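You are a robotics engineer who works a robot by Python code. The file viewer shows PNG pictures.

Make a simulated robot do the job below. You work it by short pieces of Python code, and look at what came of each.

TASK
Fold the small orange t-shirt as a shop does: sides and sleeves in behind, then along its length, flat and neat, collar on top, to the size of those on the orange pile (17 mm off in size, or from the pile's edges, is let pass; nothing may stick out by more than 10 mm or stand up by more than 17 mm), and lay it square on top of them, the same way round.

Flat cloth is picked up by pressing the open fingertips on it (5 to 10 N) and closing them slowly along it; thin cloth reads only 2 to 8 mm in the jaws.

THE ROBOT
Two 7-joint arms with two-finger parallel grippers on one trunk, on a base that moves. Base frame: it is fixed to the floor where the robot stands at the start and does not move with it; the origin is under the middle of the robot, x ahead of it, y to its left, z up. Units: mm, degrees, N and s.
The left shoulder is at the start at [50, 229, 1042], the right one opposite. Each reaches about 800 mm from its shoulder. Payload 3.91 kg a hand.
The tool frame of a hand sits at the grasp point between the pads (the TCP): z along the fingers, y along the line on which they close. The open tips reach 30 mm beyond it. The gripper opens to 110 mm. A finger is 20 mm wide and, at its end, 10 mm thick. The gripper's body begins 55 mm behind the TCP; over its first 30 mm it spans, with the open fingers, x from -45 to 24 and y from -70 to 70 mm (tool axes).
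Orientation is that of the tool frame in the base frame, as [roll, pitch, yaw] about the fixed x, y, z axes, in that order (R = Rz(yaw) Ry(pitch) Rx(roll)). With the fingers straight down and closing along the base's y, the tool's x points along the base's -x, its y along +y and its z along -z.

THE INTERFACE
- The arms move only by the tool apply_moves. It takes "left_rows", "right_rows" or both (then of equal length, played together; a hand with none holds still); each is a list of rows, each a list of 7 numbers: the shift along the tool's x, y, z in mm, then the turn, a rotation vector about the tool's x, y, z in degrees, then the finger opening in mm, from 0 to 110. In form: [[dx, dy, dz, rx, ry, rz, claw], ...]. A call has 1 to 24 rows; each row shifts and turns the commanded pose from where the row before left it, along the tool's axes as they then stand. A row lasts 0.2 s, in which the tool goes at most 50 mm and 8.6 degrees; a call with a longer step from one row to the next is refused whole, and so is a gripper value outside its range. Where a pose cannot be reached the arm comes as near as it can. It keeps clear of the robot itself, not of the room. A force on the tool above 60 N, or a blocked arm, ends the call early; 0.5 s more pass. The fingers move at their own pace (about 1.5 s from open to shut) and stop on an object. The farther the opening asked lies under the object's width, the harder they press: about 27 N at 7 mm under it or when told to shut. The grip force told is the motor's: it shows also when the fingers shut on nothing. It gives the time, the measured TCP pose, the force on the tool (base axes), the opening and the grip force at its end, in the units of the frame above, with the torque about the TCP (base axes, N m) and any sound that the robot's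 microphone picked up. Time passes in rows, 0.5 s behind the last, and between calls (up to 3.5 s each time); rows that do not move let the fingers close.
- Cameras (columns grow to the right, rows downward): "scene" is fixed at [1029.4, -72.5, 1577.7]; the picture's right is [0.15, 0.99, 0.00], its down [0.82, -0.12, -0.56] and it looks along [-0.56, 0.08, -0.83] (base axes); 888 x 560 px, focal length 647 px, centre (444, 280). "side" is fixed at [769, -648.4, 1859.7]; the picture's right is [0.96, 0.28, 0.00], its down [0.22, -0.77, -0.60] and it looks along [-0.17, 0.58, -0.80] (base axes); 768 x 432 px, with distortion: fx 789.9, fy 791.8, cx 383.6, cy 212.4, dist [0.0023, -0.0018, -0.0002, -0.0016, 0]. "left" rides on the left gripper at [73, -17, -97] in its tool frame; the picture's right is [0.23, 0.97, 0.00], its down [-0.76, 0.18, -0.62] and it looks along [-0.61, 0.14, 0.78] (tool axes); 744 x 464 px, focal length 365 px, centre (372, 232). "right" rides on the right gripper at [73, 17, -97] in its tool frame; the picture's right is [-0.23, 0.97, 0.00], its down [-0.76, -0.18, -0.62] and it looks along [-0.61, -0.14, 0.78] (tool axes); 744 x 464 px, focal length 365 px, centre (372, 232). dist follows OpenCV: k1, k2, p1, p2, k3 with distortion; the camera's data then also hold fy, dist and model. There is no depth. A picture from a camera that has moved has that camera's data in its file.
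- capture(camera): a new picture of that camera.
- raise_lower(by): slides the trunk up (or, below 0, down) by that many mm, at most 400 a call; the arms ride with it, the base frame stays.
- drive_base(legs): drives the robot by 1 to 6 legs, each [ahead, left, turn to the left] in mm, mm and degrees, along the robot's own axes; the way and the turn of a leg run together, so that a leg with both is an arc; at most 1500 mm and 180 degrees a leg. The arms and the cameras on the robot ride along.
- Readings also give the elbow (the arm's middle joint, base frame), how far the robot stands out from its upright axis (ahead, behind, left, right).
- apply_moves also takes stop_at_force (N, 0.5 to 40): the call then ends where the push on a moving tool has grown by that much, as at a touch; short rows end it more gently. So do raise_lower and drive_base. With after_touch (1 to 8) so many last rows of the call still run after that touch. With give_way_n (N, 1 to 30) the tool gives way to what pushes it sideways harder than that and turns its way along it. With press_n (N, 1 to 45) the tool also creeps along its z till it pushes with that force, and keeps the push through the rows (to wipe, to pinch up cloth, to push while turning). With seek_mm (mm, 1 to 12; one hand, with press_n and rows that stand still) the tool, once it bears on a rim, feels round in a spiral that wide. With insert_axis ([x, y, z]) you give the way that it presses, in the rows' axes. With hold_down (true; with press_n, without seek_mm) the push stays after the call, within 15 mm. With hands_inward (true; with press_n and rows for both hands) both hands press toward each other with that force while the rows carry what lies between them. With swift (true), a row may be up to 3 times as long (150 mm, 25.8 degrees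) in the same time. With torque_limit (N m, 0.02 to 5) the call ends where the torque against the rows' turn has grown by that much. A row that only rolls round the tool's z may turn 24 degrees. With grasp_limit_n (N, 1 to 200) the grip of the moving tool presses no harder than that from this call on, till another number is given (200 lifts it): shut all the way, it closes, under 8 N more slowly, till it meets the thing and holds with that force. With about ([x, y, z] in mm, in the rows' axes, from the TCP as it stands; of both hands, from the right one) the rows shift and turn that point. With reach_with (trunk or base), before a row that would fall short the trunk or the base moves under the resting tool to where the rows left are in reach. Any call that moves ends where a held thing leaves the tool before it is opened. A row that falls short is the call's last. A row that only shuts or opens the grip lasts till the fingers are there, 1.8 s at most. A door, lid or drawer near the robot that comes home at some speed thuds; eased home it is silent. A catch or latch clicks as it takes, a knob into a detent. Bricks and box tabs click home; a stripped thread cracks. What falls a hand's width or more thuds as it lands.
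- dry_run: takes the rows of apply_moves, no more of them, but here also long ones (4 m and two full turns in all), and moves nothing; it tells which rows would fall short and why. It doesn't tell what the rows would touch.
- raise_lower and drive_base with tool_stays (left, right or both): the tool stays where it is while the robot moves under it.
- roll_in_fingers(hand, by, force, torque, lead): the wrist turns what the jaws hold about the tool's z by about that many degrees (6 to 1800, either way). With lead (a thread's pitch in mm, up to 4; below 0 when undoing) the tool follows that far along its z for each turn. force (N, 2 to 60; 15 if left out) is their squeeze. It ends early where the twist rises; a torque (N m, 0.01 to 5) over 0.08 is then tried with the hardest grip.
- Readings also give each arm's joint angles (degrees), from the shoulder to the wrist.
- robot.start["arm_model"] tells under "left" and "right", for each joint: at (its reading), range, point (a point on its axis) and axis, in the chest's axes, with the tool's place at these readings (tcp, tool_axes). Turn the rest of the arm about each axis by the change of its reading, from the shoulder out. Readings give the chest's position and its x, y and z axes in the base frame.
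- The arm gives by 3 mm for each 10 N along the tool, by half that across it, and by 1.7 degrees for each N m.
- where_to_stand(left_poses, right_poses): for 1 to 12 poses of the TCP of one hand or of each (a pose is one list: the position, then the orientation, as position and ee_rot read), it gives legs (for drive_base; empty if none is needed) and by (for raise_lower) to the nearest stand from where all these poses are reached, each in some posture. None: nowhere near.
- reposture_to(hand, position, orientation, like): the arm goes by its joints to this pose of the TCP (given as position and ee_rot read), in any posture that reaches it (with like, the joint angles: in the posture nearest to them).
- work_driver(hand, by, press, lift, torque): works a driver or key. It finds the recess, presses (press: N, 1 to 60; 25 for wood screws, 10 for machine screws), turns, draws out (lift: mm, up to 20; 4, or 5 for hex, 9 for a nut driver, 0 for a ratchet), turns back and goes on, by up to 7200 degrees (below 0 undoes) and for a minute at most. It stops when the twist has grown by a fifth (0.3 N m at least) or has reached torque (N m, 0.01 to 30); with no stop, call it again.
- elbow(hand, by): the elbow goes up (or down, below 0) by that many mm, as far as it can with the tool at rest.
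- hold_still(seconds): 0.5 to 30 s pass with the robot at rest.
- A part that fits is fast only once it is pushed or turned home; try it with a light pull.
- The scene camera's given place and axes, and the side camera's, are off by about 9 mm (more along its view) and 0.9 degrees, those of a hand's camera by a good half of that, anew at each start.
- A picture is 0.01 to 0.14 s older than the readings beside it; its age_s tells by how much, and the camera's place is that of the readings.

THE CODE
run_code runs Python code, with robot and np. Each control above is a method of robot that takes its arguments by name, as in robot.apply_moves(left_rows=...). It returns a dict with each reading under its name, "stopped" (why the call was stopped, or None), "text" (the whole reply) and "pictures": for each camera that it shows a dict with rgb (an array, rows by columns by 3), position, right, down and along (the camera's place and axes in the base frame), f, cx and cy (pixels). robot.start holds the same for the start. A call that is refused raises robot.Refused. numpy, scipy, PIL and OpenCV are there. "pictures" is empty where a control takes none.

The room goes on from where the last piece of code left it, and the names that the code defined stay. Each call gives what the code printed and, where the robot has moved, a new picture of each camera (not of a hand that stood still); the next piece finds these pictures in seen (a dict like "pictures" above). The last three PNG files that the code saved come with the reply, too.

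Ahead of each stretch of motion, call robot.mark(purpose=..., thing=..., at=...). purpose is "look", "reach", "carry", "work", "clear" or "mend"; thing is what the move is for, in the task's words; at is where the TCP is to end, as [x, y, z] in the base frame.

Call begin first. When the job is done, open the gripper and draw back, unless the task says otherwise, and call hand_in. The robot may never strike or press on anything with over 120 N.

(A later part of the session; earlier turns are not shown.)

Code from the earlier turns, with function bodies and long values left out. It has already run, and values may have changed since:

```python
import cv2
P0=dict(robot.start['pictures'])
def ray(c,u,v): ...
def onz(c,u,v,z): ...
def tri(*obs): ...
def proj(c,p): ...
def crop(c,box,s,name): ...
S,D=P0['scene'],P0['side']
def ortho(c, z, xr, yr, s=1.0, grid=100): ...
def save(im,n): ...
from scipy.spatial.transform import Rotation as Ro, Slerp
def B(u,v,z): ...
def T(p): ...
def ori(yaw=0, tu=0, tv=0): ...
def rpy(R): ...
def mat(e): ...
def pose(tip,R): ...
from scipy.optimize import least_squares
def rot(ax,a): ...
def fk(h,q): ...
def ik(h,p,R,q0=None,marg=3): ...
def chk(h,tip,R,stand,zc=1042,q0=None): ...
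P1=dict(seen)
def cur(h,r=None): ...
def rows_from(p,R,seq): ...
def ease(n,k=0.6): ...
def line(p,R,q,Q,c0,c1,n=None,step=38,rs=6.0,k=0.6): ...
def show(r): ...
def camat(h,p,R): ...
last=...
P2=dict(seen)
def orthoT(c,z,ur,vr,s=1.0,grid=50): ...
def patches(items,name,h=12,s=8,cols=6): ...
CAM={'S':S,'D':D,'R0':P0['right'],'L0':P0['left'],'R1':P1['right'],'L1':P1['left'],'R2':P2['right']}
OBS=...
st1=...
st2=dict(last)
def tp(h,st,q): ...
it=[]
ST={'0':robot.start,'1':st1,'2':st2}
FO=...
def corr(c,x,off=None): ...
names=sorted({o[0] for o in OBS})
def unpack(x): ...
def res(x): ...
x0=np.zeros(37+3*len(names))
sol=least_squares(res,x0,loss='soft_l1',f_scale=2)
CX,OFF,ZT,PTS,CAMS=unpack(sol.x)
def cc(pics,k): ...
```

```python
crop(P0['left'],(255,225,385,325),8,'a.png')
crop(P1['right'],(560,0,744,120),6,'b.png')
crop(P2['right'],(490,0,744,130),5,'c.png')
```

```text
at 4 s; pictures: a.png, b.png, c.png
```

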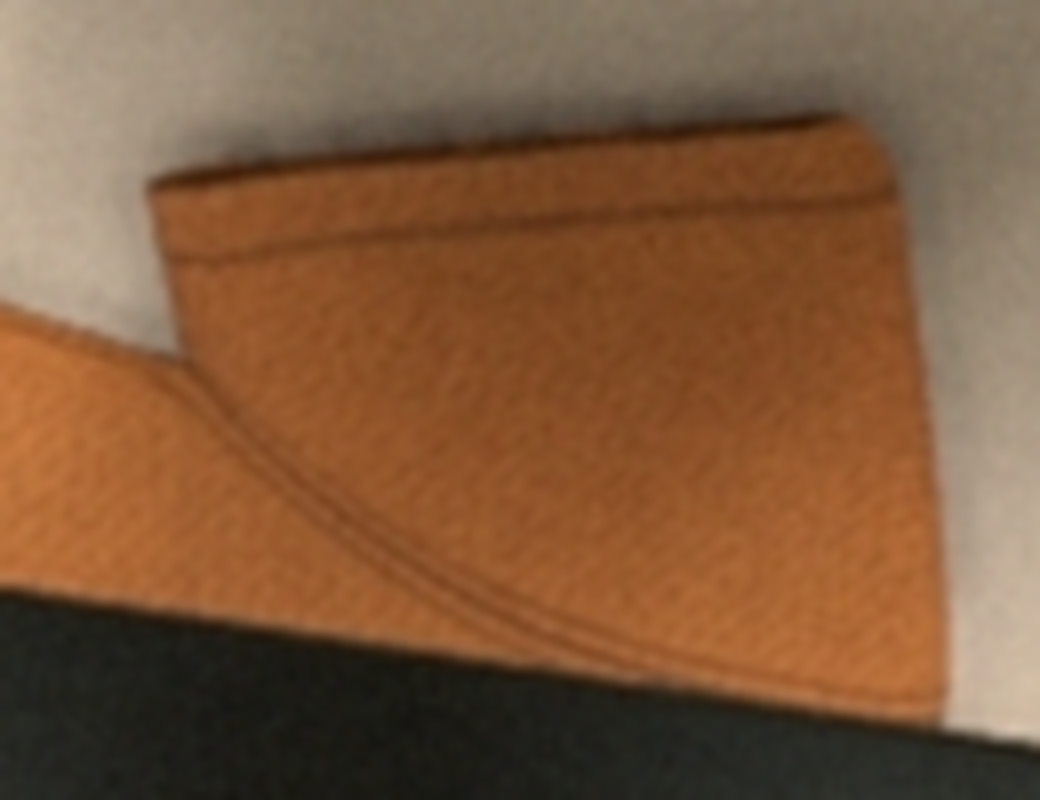

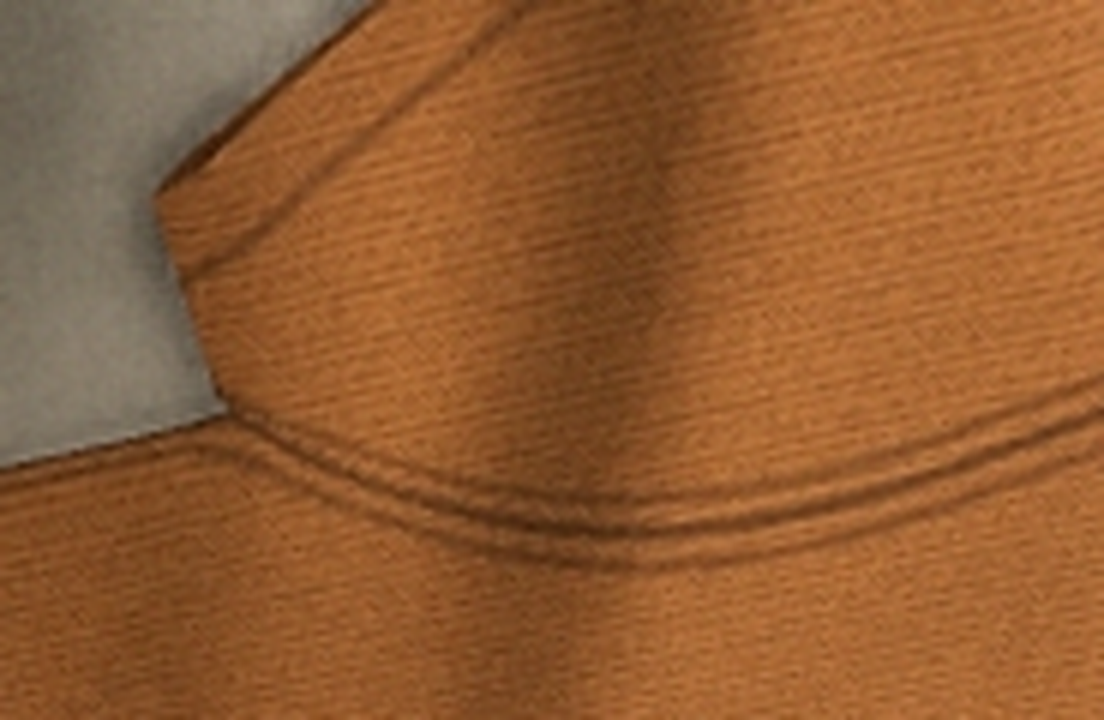

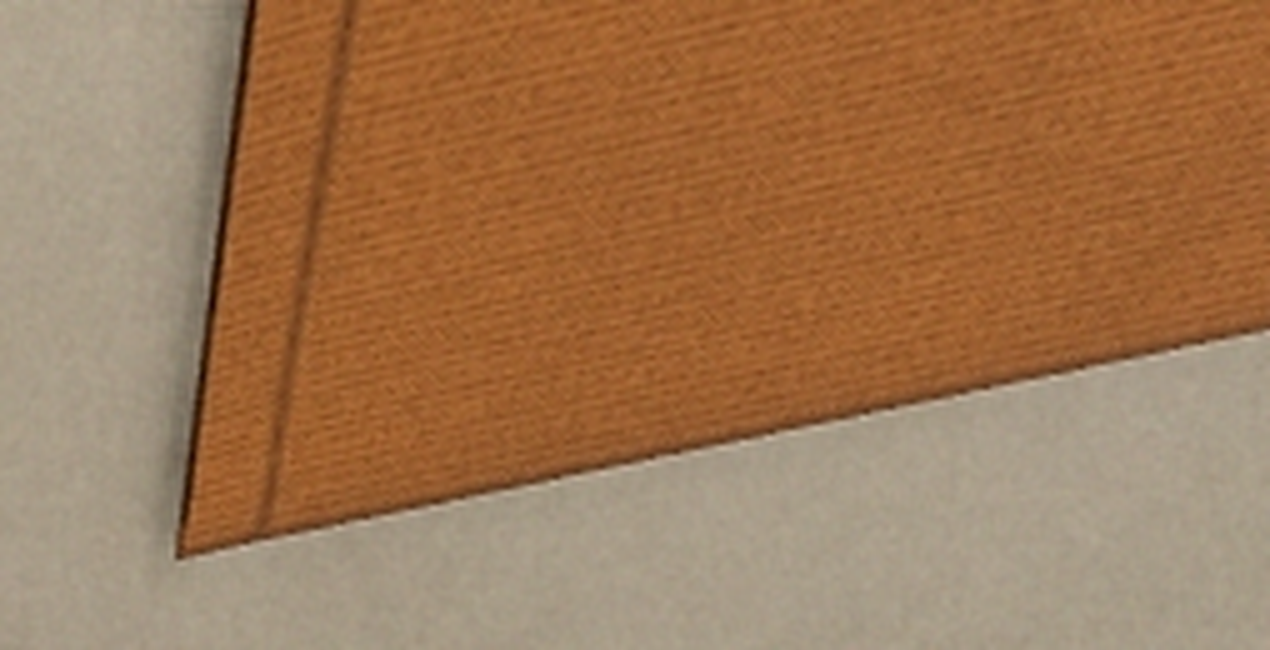

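```python
def tcp(tip,R): return B(*tip)-30*R[:,2]
def path(h,wps,c0=None,n=None,start=None,step=36,rs=6.0,k=0.7):
    # wps: list of (tip_uvz,R,claw); smooth curve through the tip points
    from scipy.interpolate import PchipInterpolator, CubicSpline
    p,R=start or cur(h); c0=last[h+'_gripper_width'] if c0 is None else c0
    tips=[T(p+30*R[:,2])]+[np.array(w[0],float) for w in wps];Rs=[R]+[w[1] for w in wps];cs=[c0]+[w[2] for w in wps]
    seg=[max(np.linalg.norm(tips[i+1]-tips[i])/step,np.degrees(np.linalg.norm(Ro.from_matrix(Rs[i].T@Rs[i+1]).as_rotvec()))/rs,1e-3) for i in range(len(wps))]
    s=np.r_[0,np.cumsum(seg)];n=n or int(np.ceil(s[-1]*1.1))
    f=PchipInterpolator(s,np.array(tips));sl=Slerp(s,Ro.from_matrix(Rs))
    seq=[]
    for t in ease(n,k):
        x=min(t*s[-1],s[-1]);Q=sl(x).as_matrix();seq.append((tcp(f(x),Q),Q,float(np.clip(np.interp(x,s,cs),0,110))))
    return seq
def go(L=None,Rr=None,dry=False,starts={},**kw):
    global last
    a={}
    if L is not None: a['left_rows']=rows_from(*starts.get('left',cur('left')),L)
    if Rr is not None: a['right_rows']=rows_from(*starts.get('right',cur('right')),Rr)
    d=robot.dry_run(**a)['text']
    if dry or 'every row is in reach' not in d: print('DRY:',d); return False
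    last=robot.apply_moves(**a,**kw);show(last);return True
def mark(p,thing,tip): robot.mark(purpose=p,thing=thing,at=[float(x) for x in B(*tip)+[0,0,30]])
SH='small orange t-shirt'
n=9
L=path('left',[((575,322,818),ori(),36)],n=n)
Rr=path('right',[((680,5,880),ori(0,3),50),((654,18,818),ori(),36)],n=n)
mark('reach',SH,(575,322,818))
go(L,Rr)
```

```text
t 6.7 stopped None
left tip [574.  321.7 817.8] z [ 0.   -0.01 -1.  ] y [ 0.    1.   -0.01] F [ 0.1 -0.1  0.2] w 35.9 g 0.0 q [109.1, 47.7, -111.5, 132.1, -85.3, 76.0, -98.6]
right tip [654.   17.6 816.5] z [ 0.   -0.01 -1.  ] y [-0.    1.   -0.01] F [ 0.4  0.1 -0.2] w 35.9 g 0.1 q [106.0, 40.0, -109.9, 114.0, -82.8, 76.7, -109.0]
chest [ 247.6  162.6 1041.8]
  > left joints allow a turn about the tool's z of: [70.0, -270.0]
  > right joints allow a turn about the tool's z of: [290.0, -60.0]
at 7 s; pictures: scene, right, left, side
```

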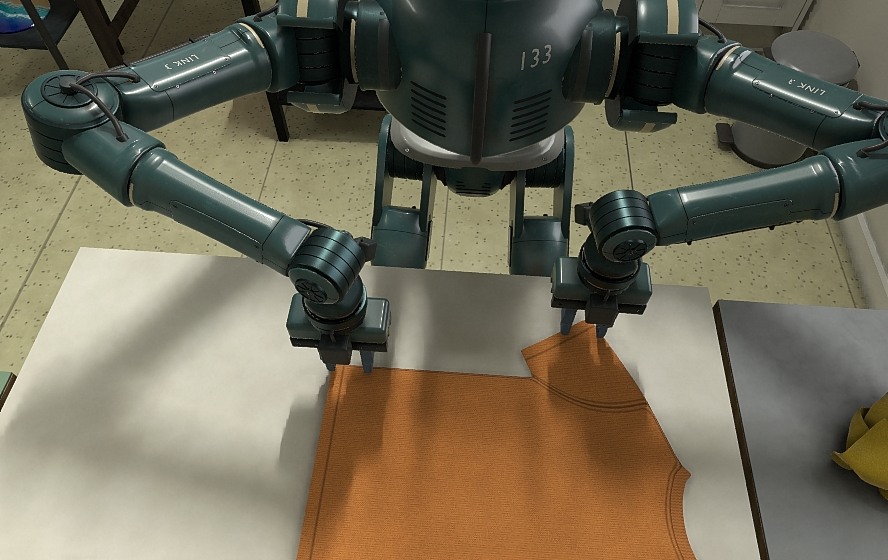

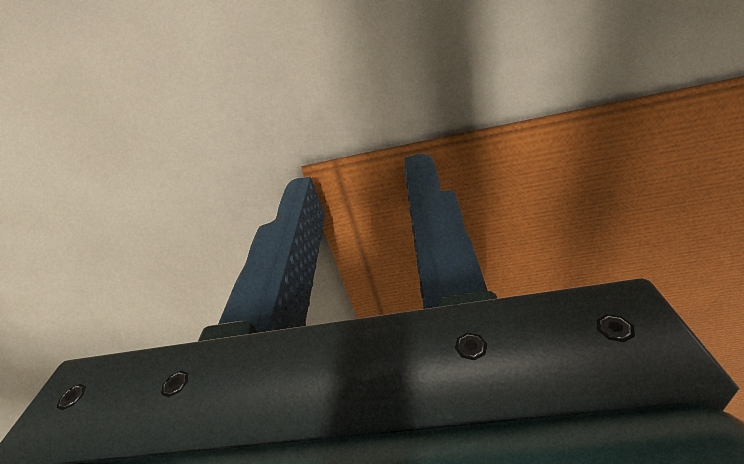

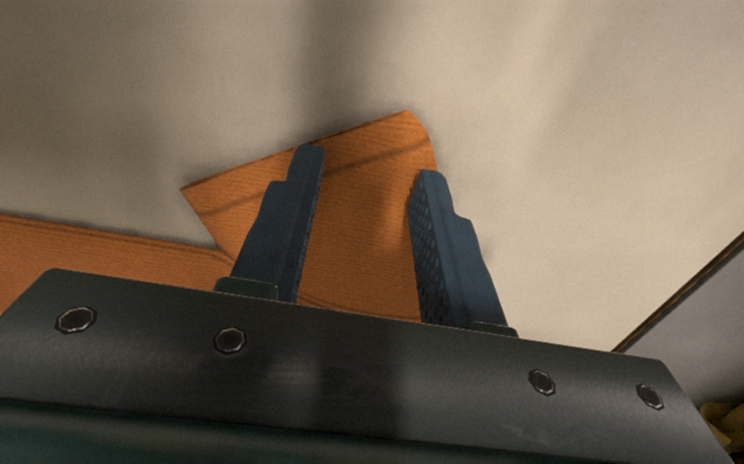

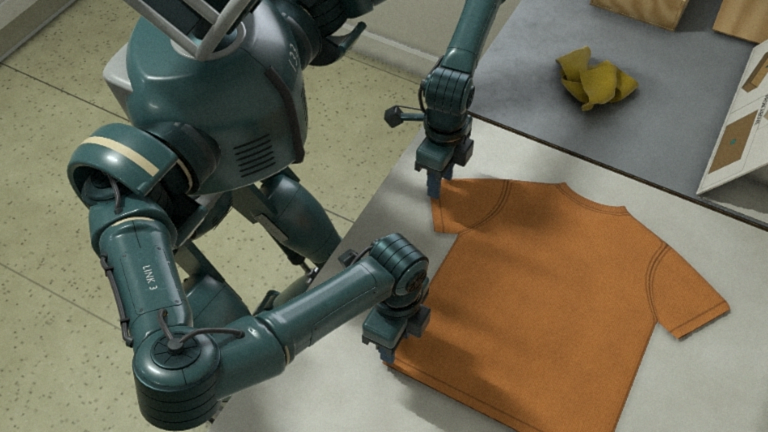

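```python
P3=dict(seen)
def foot(h,z,ur,vr,s=5,pics=None):
    pics=pics or seen
    im=orthoT(cc(pics,h),z,ur,vr,s,grid=20);p,R=cur(h);w=last[h+'_gripper_width']/2
    for sg in(1,-1):
        q=np.array([T(p+R@np.array([a,sg*b,30])) for a,b in[(10,w),(-10,w),(-10,w+10),(10,w+10)]])
        cv2.polylines(im,[np.stack([(vr[1]-q[:,1])*s,(ur[1]-q[:,0])*s],1).astype(np.int32)],True,(255,255,255),1)
    return im
save(np.hstack([foot('left',802,(530,670),(230,380),4),foot('right',802,(610,750),(-40,110),4)]),'a.png')
for h,pts in[('right',[(302,165.5)]),('left',[(179.5,189.5)])]:
    for p in pts: print(h,T(onz(cc(seen,h),*p,802)))
```

```text
right [646.58  -7.64 802.  ]
left [607.93 241.97 802.  ]
at 7 s; pictures: a.png
```

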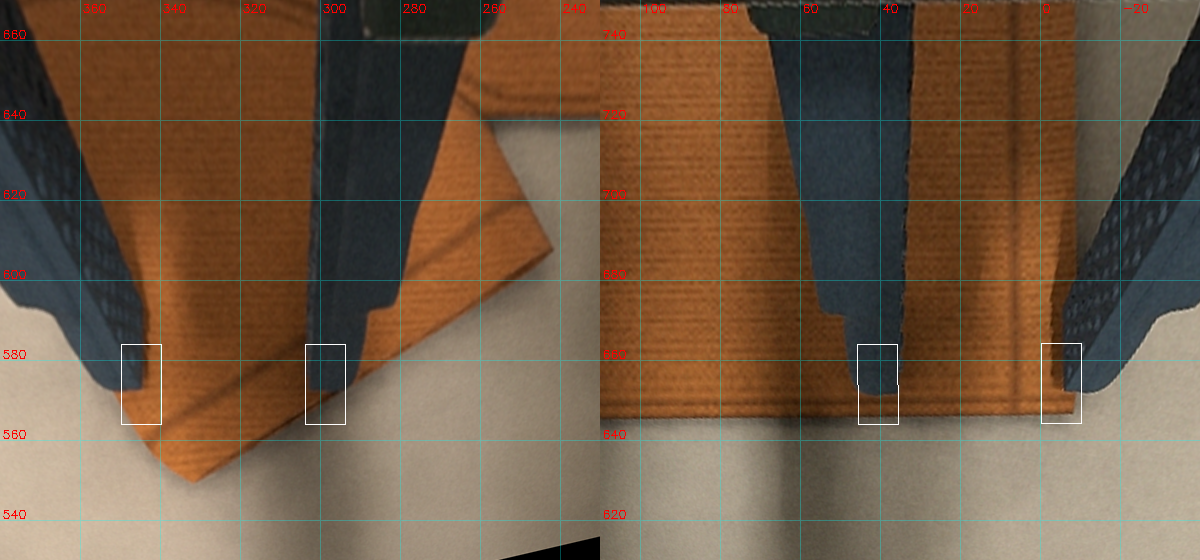

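```python
mark('reach',SH,(576,322,800))
def loc(h,d,c,r=None):
    R=cur(h)[1]; return [*map(float,R.T@B(*d)),0,0,0,float(c)]
Lr=[loc('left',(2,0,-9),36)]+[[0,0,0,0,0,0,36]]*6
Rw=[loc('right',(2,3,-8),36)]+[[0,0,0,0,0,0,36]]*6
last=robot.apply_moves(left_rows=Lr,right_rows=Rw,press_n=7);show(last)
```

```text
t 8.2 stopped None
left tip [576.9 321.6 803.3] z [ 0.01 -0.01 -1.  ] y [ 0.    1.   -0.01] F [-0.4  1.1  8. ] w 35.9 g 0.0 q [107.0, 47.3, -112.6, 131.4, -88.1, 74.7, -98.5]
right tip [656.8  20.6 802. ] z [ 0.01 -0.01 -1.  ] y [-0.    1.   -0.01] F [-0.  -0.7  7.2] w 36.1 g 0.4 q [104.1, 38.9, -110.6, 113.1, -84.8, 75.4, -108.4]
chest [ 246.9  162.5 1041.8]
  > left joints allow a turn about the tool's z of: [70.0, -270.0]
  > right joints allow a turn about the tool's z of: [280.0, -60.0]
at 8 s; pictures: scene, right, left, side
```

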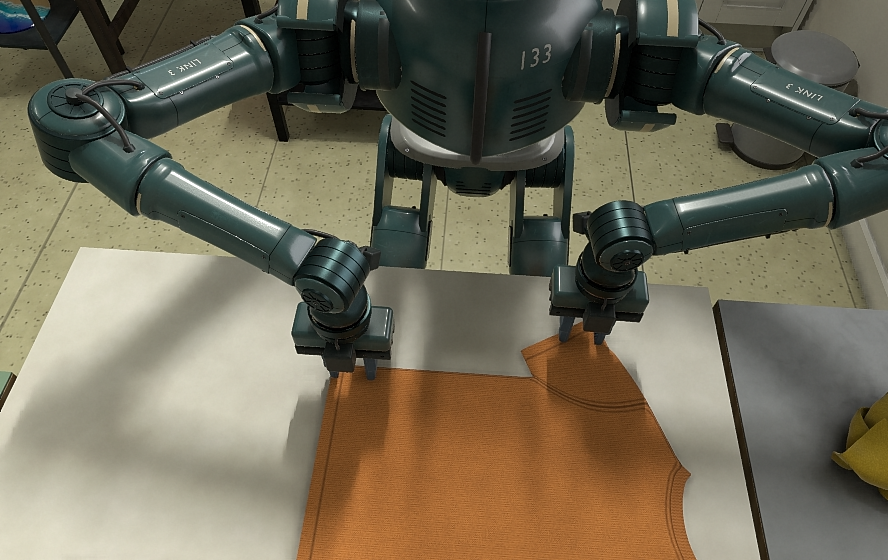

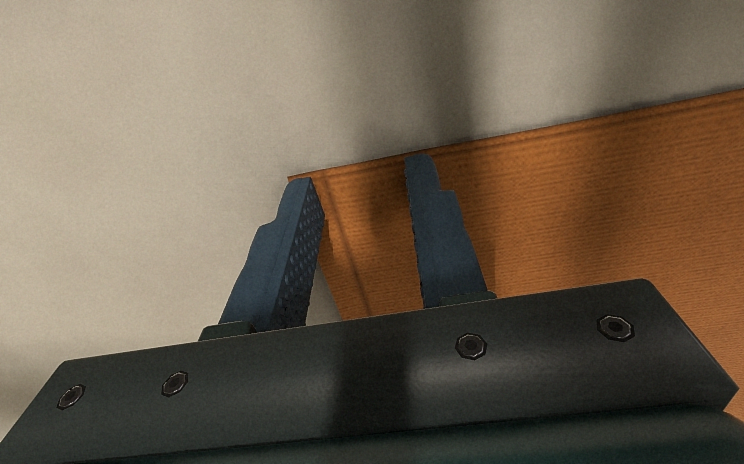

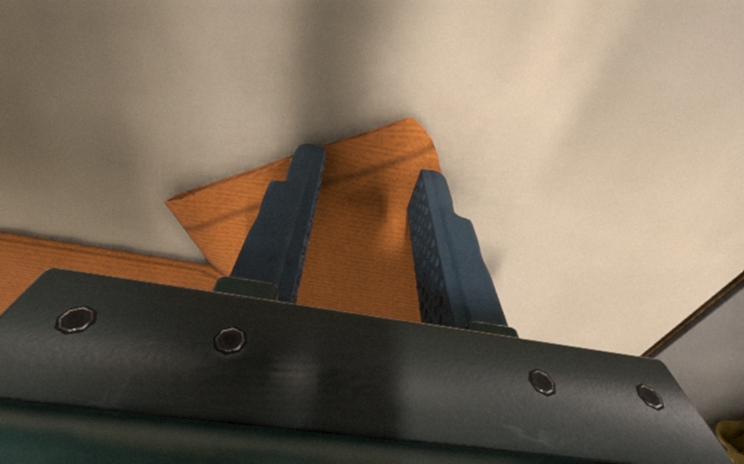

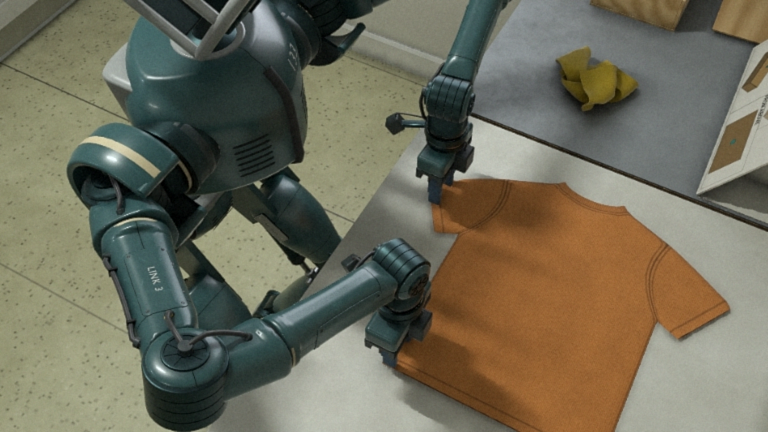

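```python
mark('work',SH,(576,322,802))
ws=[32,28,24,20,16,12,6,0,0,0]
Lr=[[0,0,0,0,0,0,w] for w in ws]
Rw=[loc('right',(0,1.8 if 0<i<9 else 0,0),w) for i,w in enumerate(ws)]
last=robot.apply_moves(left_rows=Lr,right_rows=Rw,press_n=7);show(last)
```

```text
t 10.6 stopped None
left tip [577.  322.  803.7] z [ 0.  0. -1.] y [-0.  1.  0.] F [1.6 1.8 4.7] w 5.8 g 3.4 q [107.0, 47.2, -112.5, 131.2, -87.8, 75.0, -98.3]
right tip [657.   34.3 801.8] z [ 0.01 -0.01 -1.  ] y [ 0.    1.   -0.01] F [ 0.1 -1.8  7.7] w 5.8 g 2.3 q [103.6, 36.5, -109.9, 112.2, -84.5, 75.5, -106.8]
chest [ 247.2  162.5 1041.8]
  > left joints allow a turn about the tool's z of: [70.0, -270.0]
  > right joints allow a turn about the tool's z of: [280.0, -60.0]
at 11 s; pictures: scene, right, left, side
```

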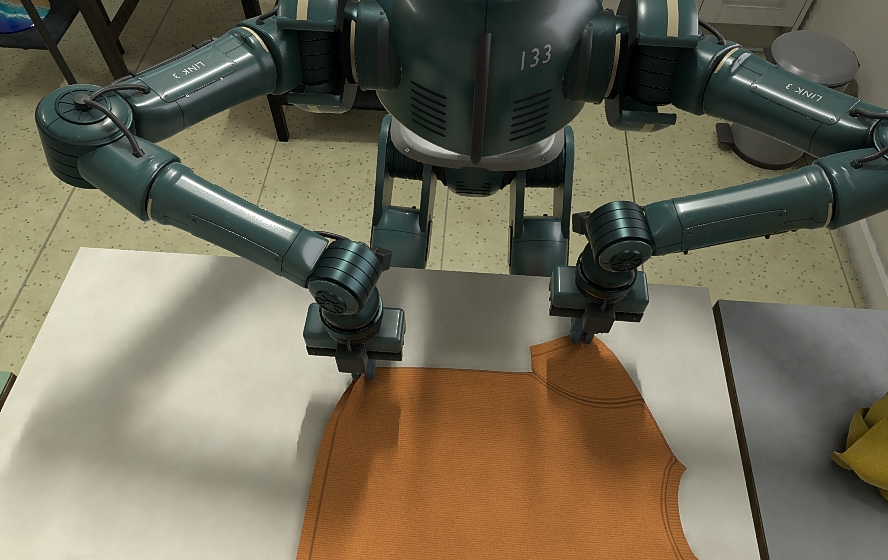

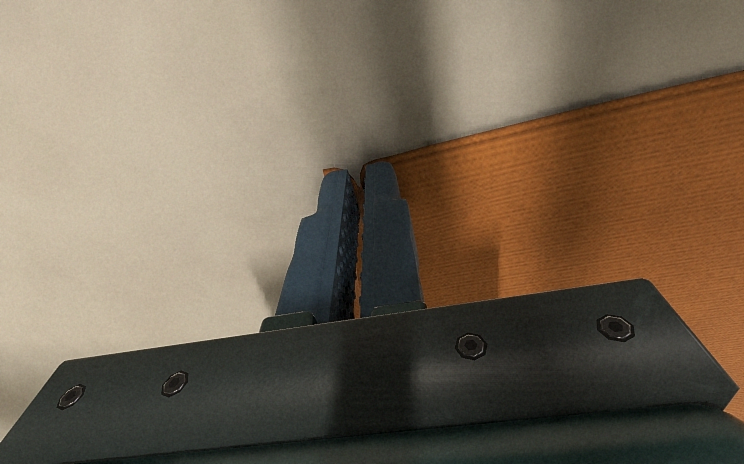

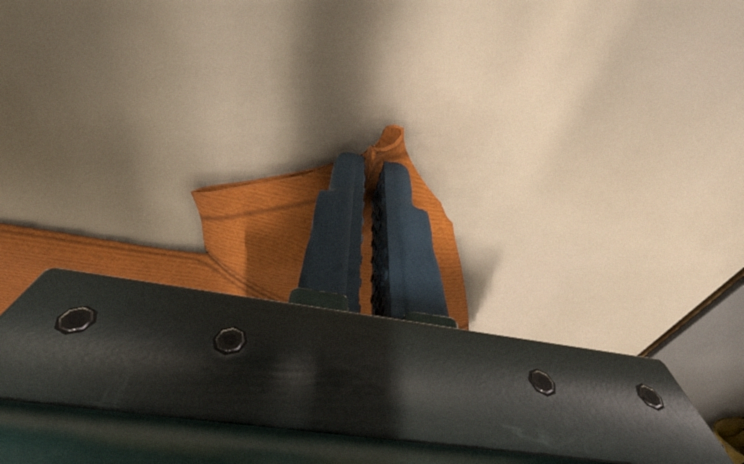

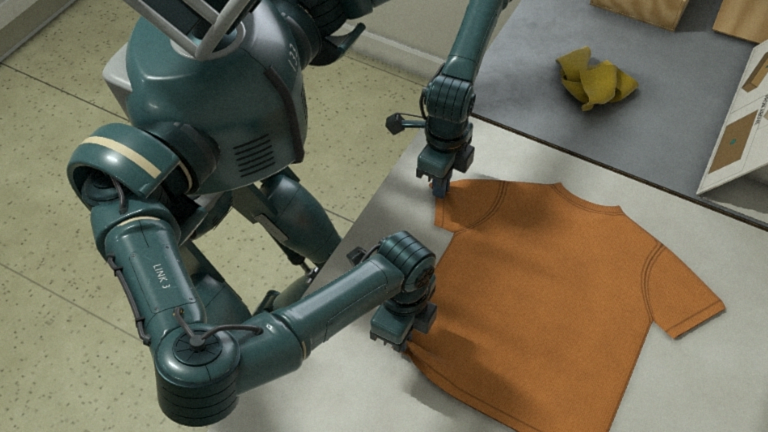

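```python
def top(z=803,ur=(500,1100),vr=(-80,500),s=1.9,name='a.png',cams=('side',),pics=None):
    pics=pics or seen
    save(np.hstack([orthoT(cc(pics,k),z,ur,vr,s) for k in cams]),name)
top();top(cams=('scene',),name='b.png',ur=(500,950))
```

```text
at 11 s; pictures: a.png, b.png
```

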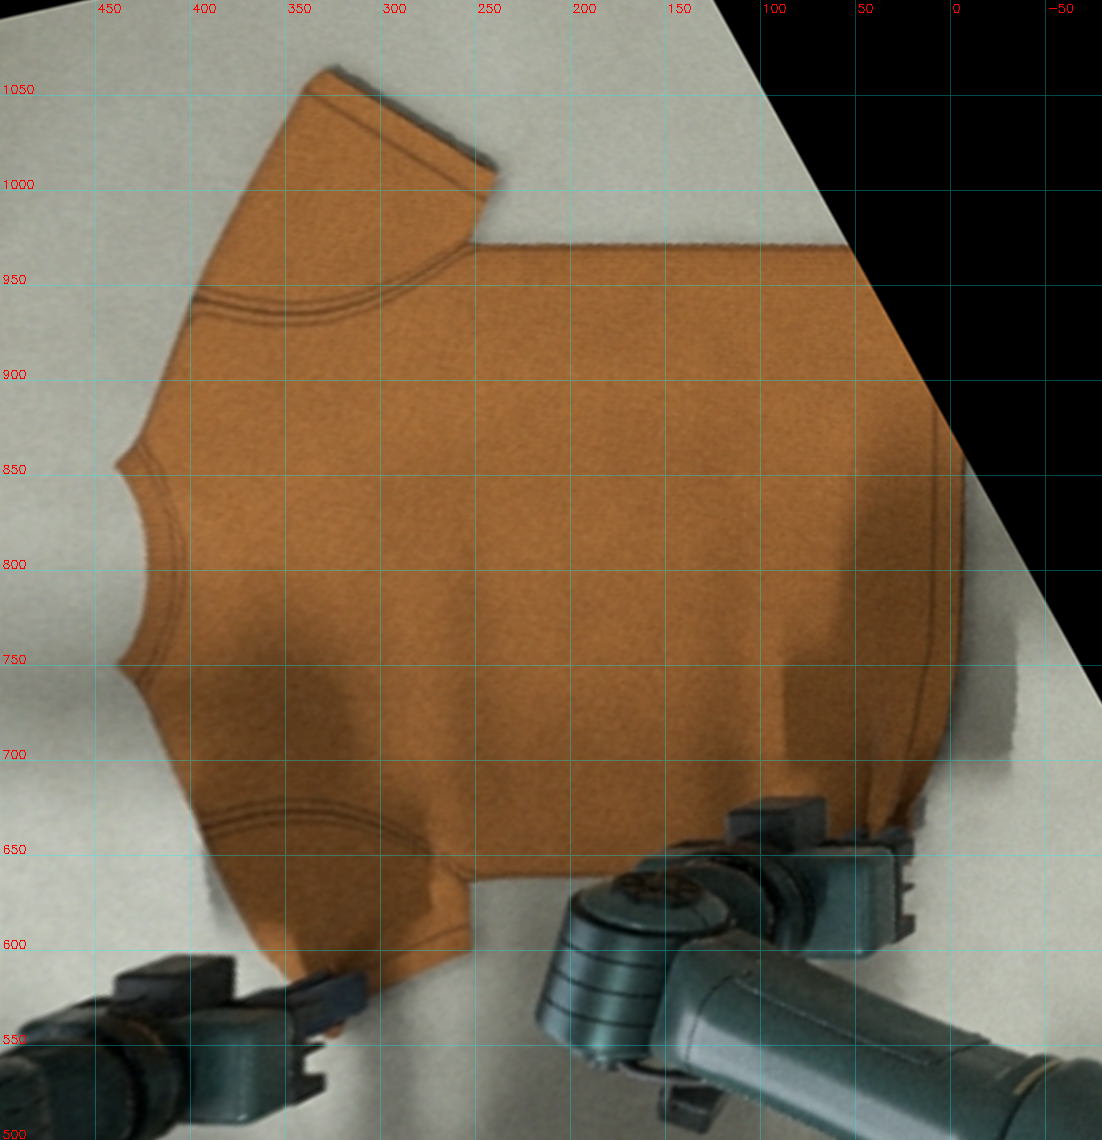

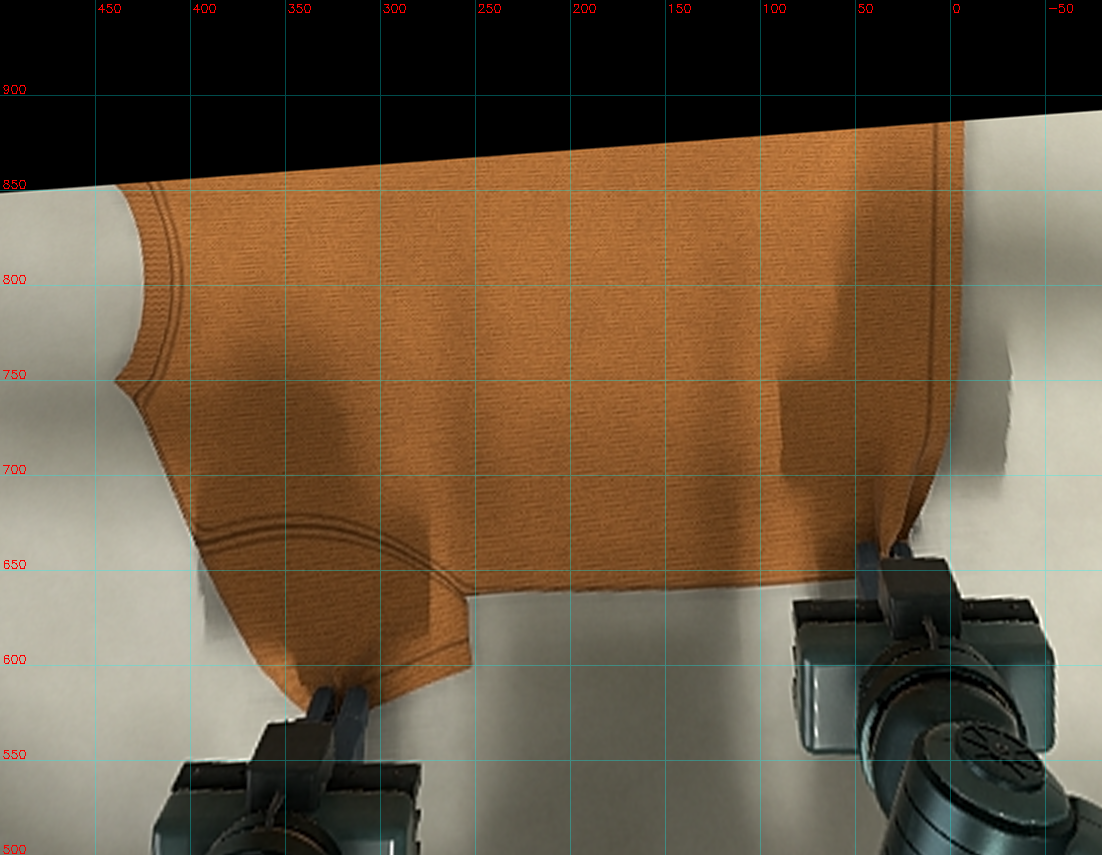

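```python
def arc(u0,u1,v0,v1,z0,z1,b,t0,t1,phis,c=0,yaw=0):
    seq=[]
    for ph in np.radians(phis):
        s=(1-np.cos(ph))/2;f=ph/np.pi
        R=ori(yaw,t0+(t1-t0)*f);seq.append((tcp((u0+(u1-u0)*s,v0+(v1-v0)*s,z0+(z1-z0)*f+b*np.sin(ph)),R),R,c))
    return seq
ph=150*ease(15,0.5)
L=arc(577,826,322,322,803.5,816,102,0,-15,ph)
Rr=arc(657,753,34,33,802,814,40,0,-30,ph)
mark('work',SH,(810,322,865))
go(L,Rr)
top()
```

```text
t 12.5 stopped stopped in row 8 (left hand): the held thing left the tool; the commanded pose is now the measured one
left tip [662.  321.4 902. ] z [-0.11 -0.   -0.99] y [ 0.01  1.   -0.01] F [-0.1 -0.2  0.2] w 0.0 g 20.2 q [112.7, 40.5, -104.3, 105.1, -67.5, 89.3, -118.7]
right tip [689.2  34.5 841.7] z [-0.21 -0.   -0.98] y [-0.  1. -0.] F [-0.3  0.3  0.1] w 3.2 g 26.6 q [103.1, 31.1, -105.3, 92.8, -68.8, 87.5, -121.7]
chest [ 247.6  162.5 1042. ]
  > left joints allow a turn about the tool's z of: [50.0, -310.0]
  > right joints allow a turn about the tool's z of: [310.0, -50.0]
  > stopped in row 8 (left hand): the held thing left the tool; the commanded pose is now the measured one
at 13 s; pictures: scene, right, left, side, a.png
```

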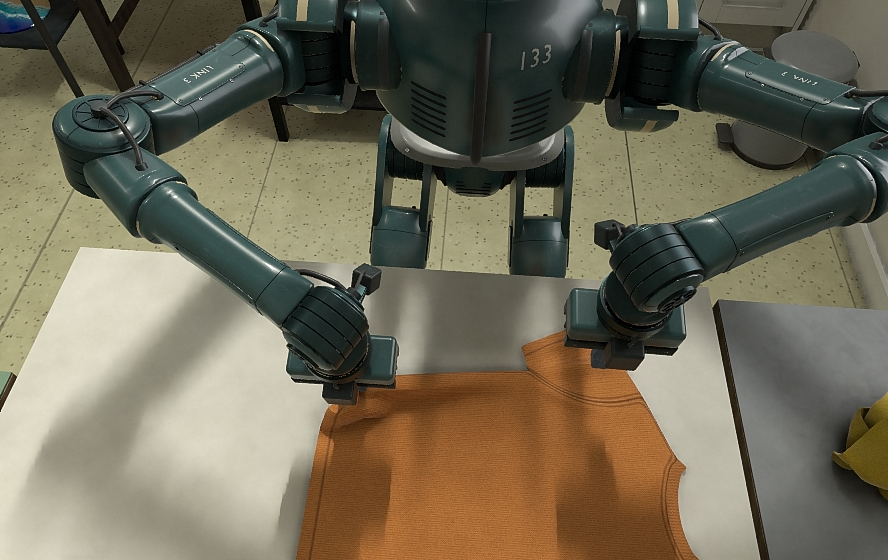

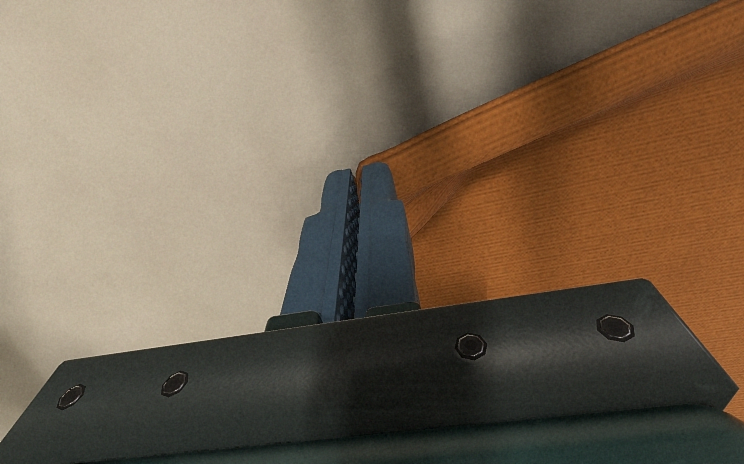

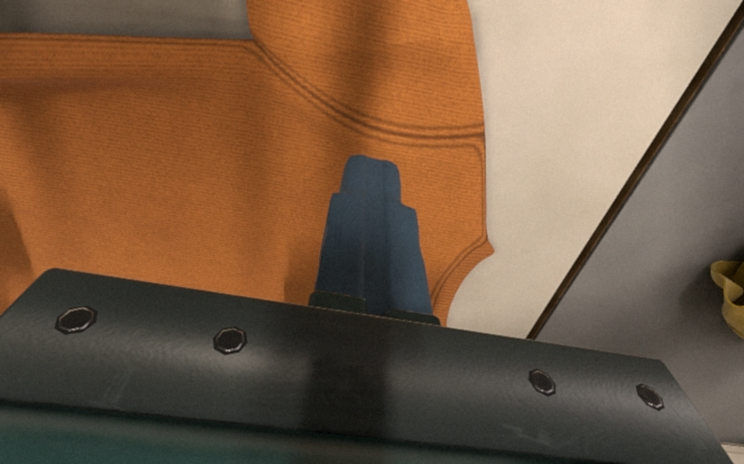

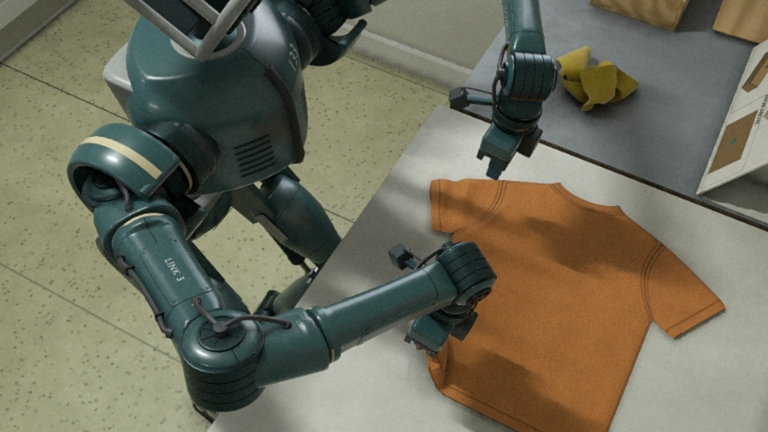

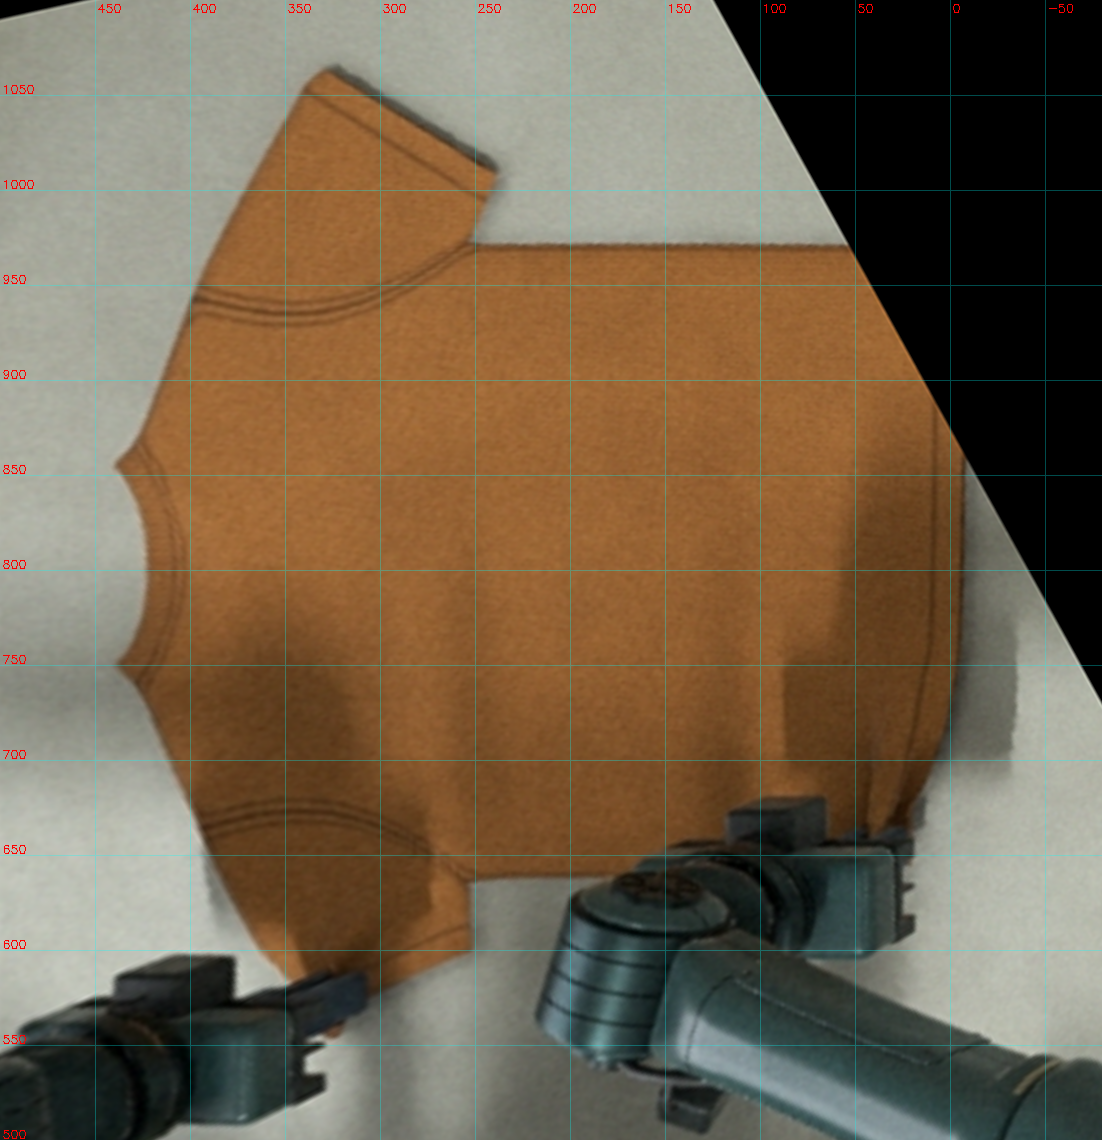

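```python
P4=dict(seen)
top(cams=('side',),ur=(500,900),vr=(-50,480),s=2.2)
crop(seen['right'],(250,100,520,330),4,'b.png')
crop(seen['side'],(390,140,560,270),6,'c.png')
```

```text
at 13 s; pictures: a.png, b.png, c.png
```

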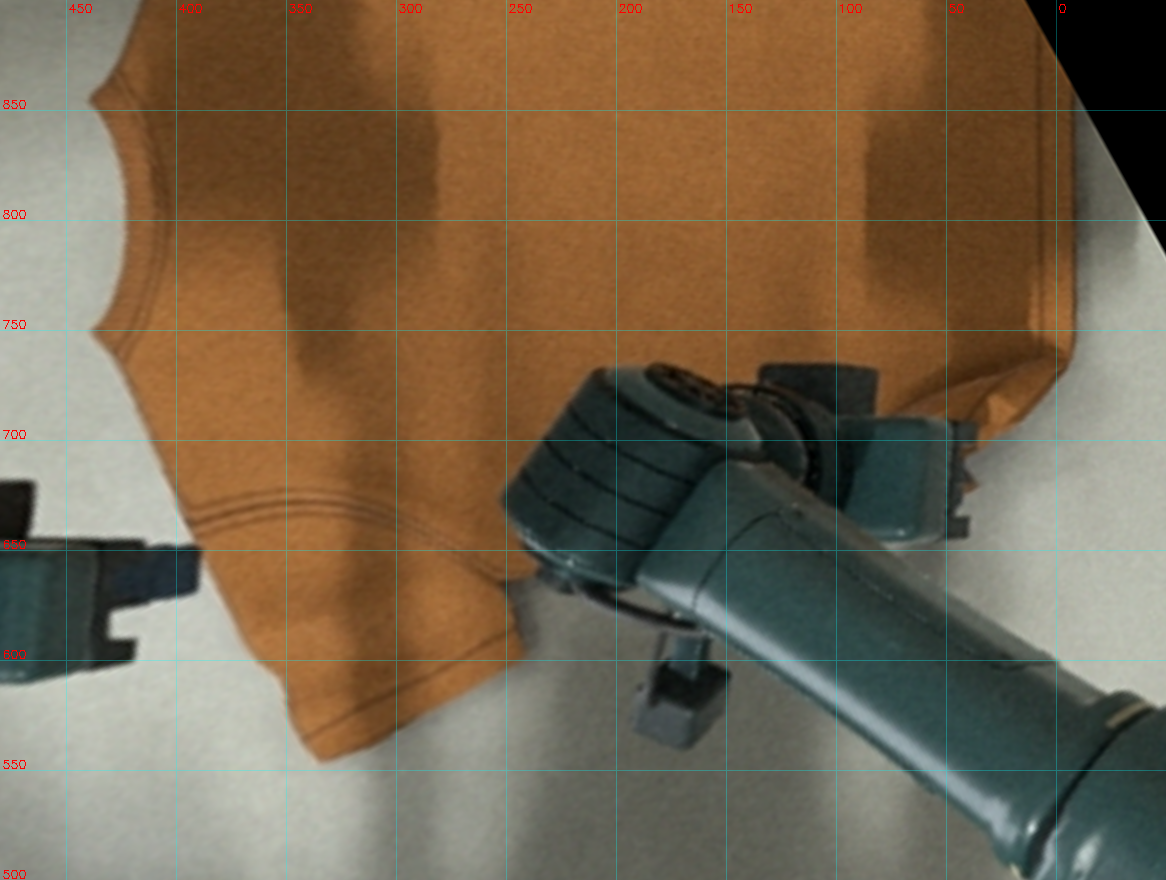

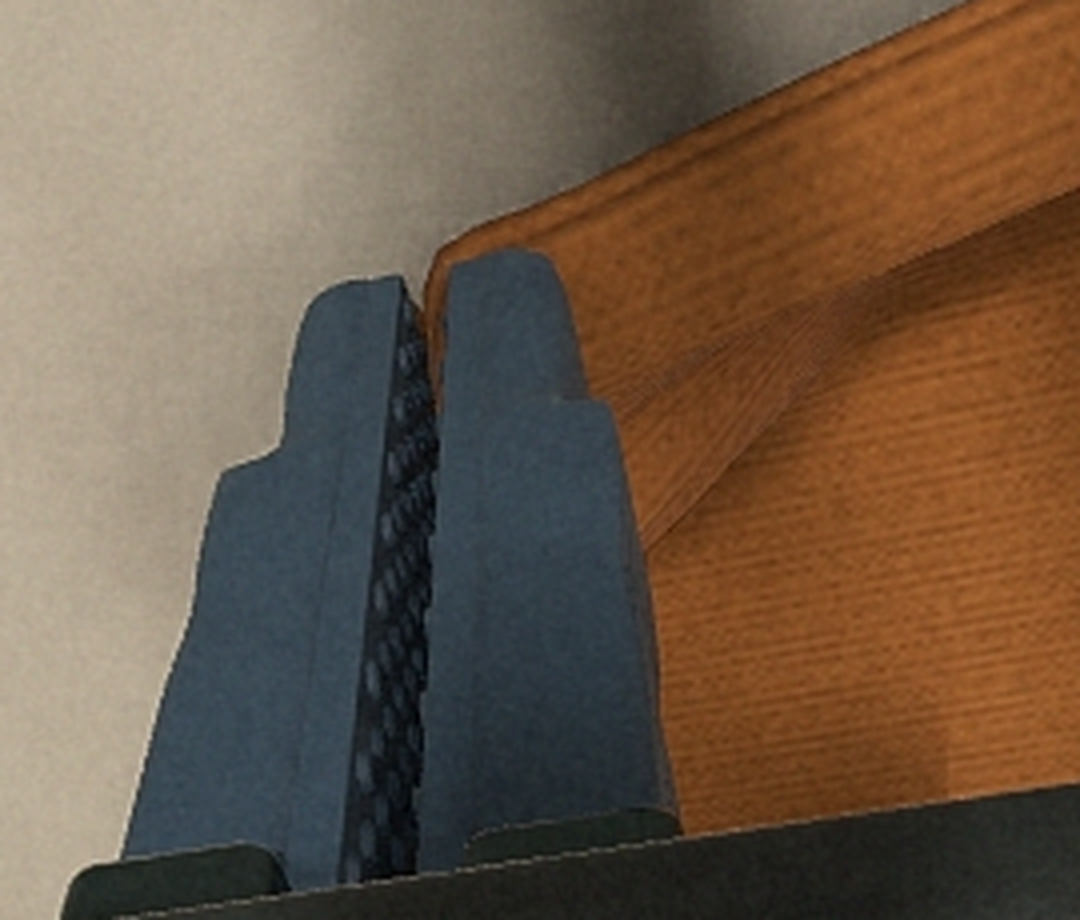

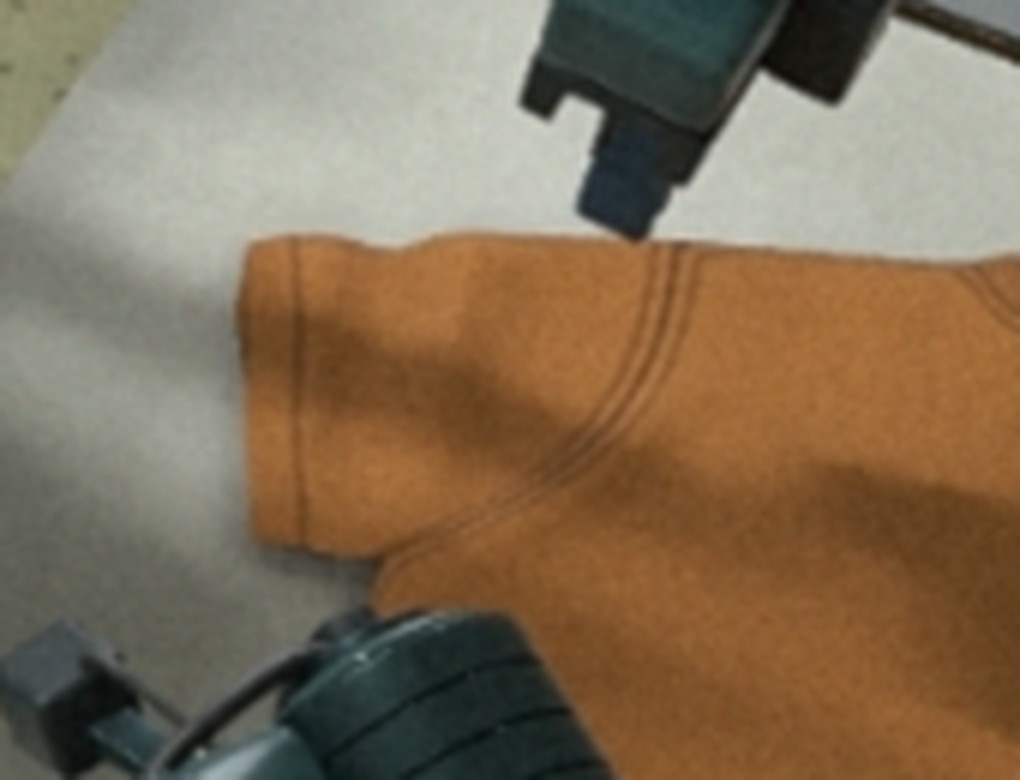

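```python
mark('mend',SH,(584,302,802))
L=path('left',[((590,304,845),ori(24),50),((584,302,812),ori(28),52)],n=7)
go(L)
last=robot.apply_moves(left_rows=[[0,0,4,0,0,0,52]]+[[0,0,0,0,0,0,52]]*4,press_n=9);show(last)
Pa=last['pictures']
ws=[47,42,37,32,27,22,17,12,6,0,0,0,0,0,0]
last=robot.apply_moves(left_rows=[[0,0,0,0,0,0,w] for w in ws],press_n=9);show(last)
print(Pa.keys())
```

```text
t 14.5 stopped None
left tip [584.5 302.2 811.8] z [ 0. -0. -1.] y [-0.47  0.88 -0.  ] F [ 0.1 -0.1  0.1] w 51.5 g 0.0 q [109.6, 42.1, -113.3, 128.7, -84.7, 73.4, -68.9]
right tip [689.4  34.6 841.6] z [-0.21 -0.   -0.98] y [ 0.  1. -0.] F [-0.2  0.6 -0.1] w 3.2 g 27.1 q [103.1, 31.1, -105.3, 92.9, -68.8, 87.5, -121.6]
chest [ 247.7  162.5 1041.8]
  > left joints allow a turn about the tool's z of: [100.0, -240.0]
t 15.7 stopped None
left tip [584.6 302.1 803.2] z [ 0.  0. -1.] y [-0.47  0.88  0.  ] F [-0.6  0.8 10.2] w 51.8 g 0.0 q [108.4, 41.8, -113.9, 128.5, -86.2, 72.8, -68.5]
right tip [689.1  34.5 841.6] z [-0.21 -0.   -0.98] y [ 0.  1. -0.] F [-0.   0.6 -0.4] w 3.2 g 26.6 q [103.1, 31.1, -105.4, 92.9, -68.8, 87.4, -121.6]
chest [ 247.3  162.4 1041.9]
  > left joints allow a turn about the tool's z of: [100.0, -240.0]
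t 25.6 stopped None
left tip [584.6 303.4 803.5] z [ 0.01  0.   -1.  ] y [-0.47  0.88 -0.  ] F [1.3 3.7 7.5] w 7.6 g 6.5 q [108.2, 42.1, -113.6, 128.8, -86.7, 73.2, -68.4]
right tip [689.2  35.  841.7] z [-0.21  0.   -0.98] y [ 0.  1. -0.] F [-0.5  1.3 -0.2] w 3.2 g 26.8 q [103.1, 31.2, -105.3, 92.9, -68.8, 87.4, -121.6]
chest [ 247.5  162.7 1041.8]
  > left joints allow a turn about the tool's z of: [100.0, -240.0]
dict_keys([])
at 26 s; pictures: scene, left, side
```

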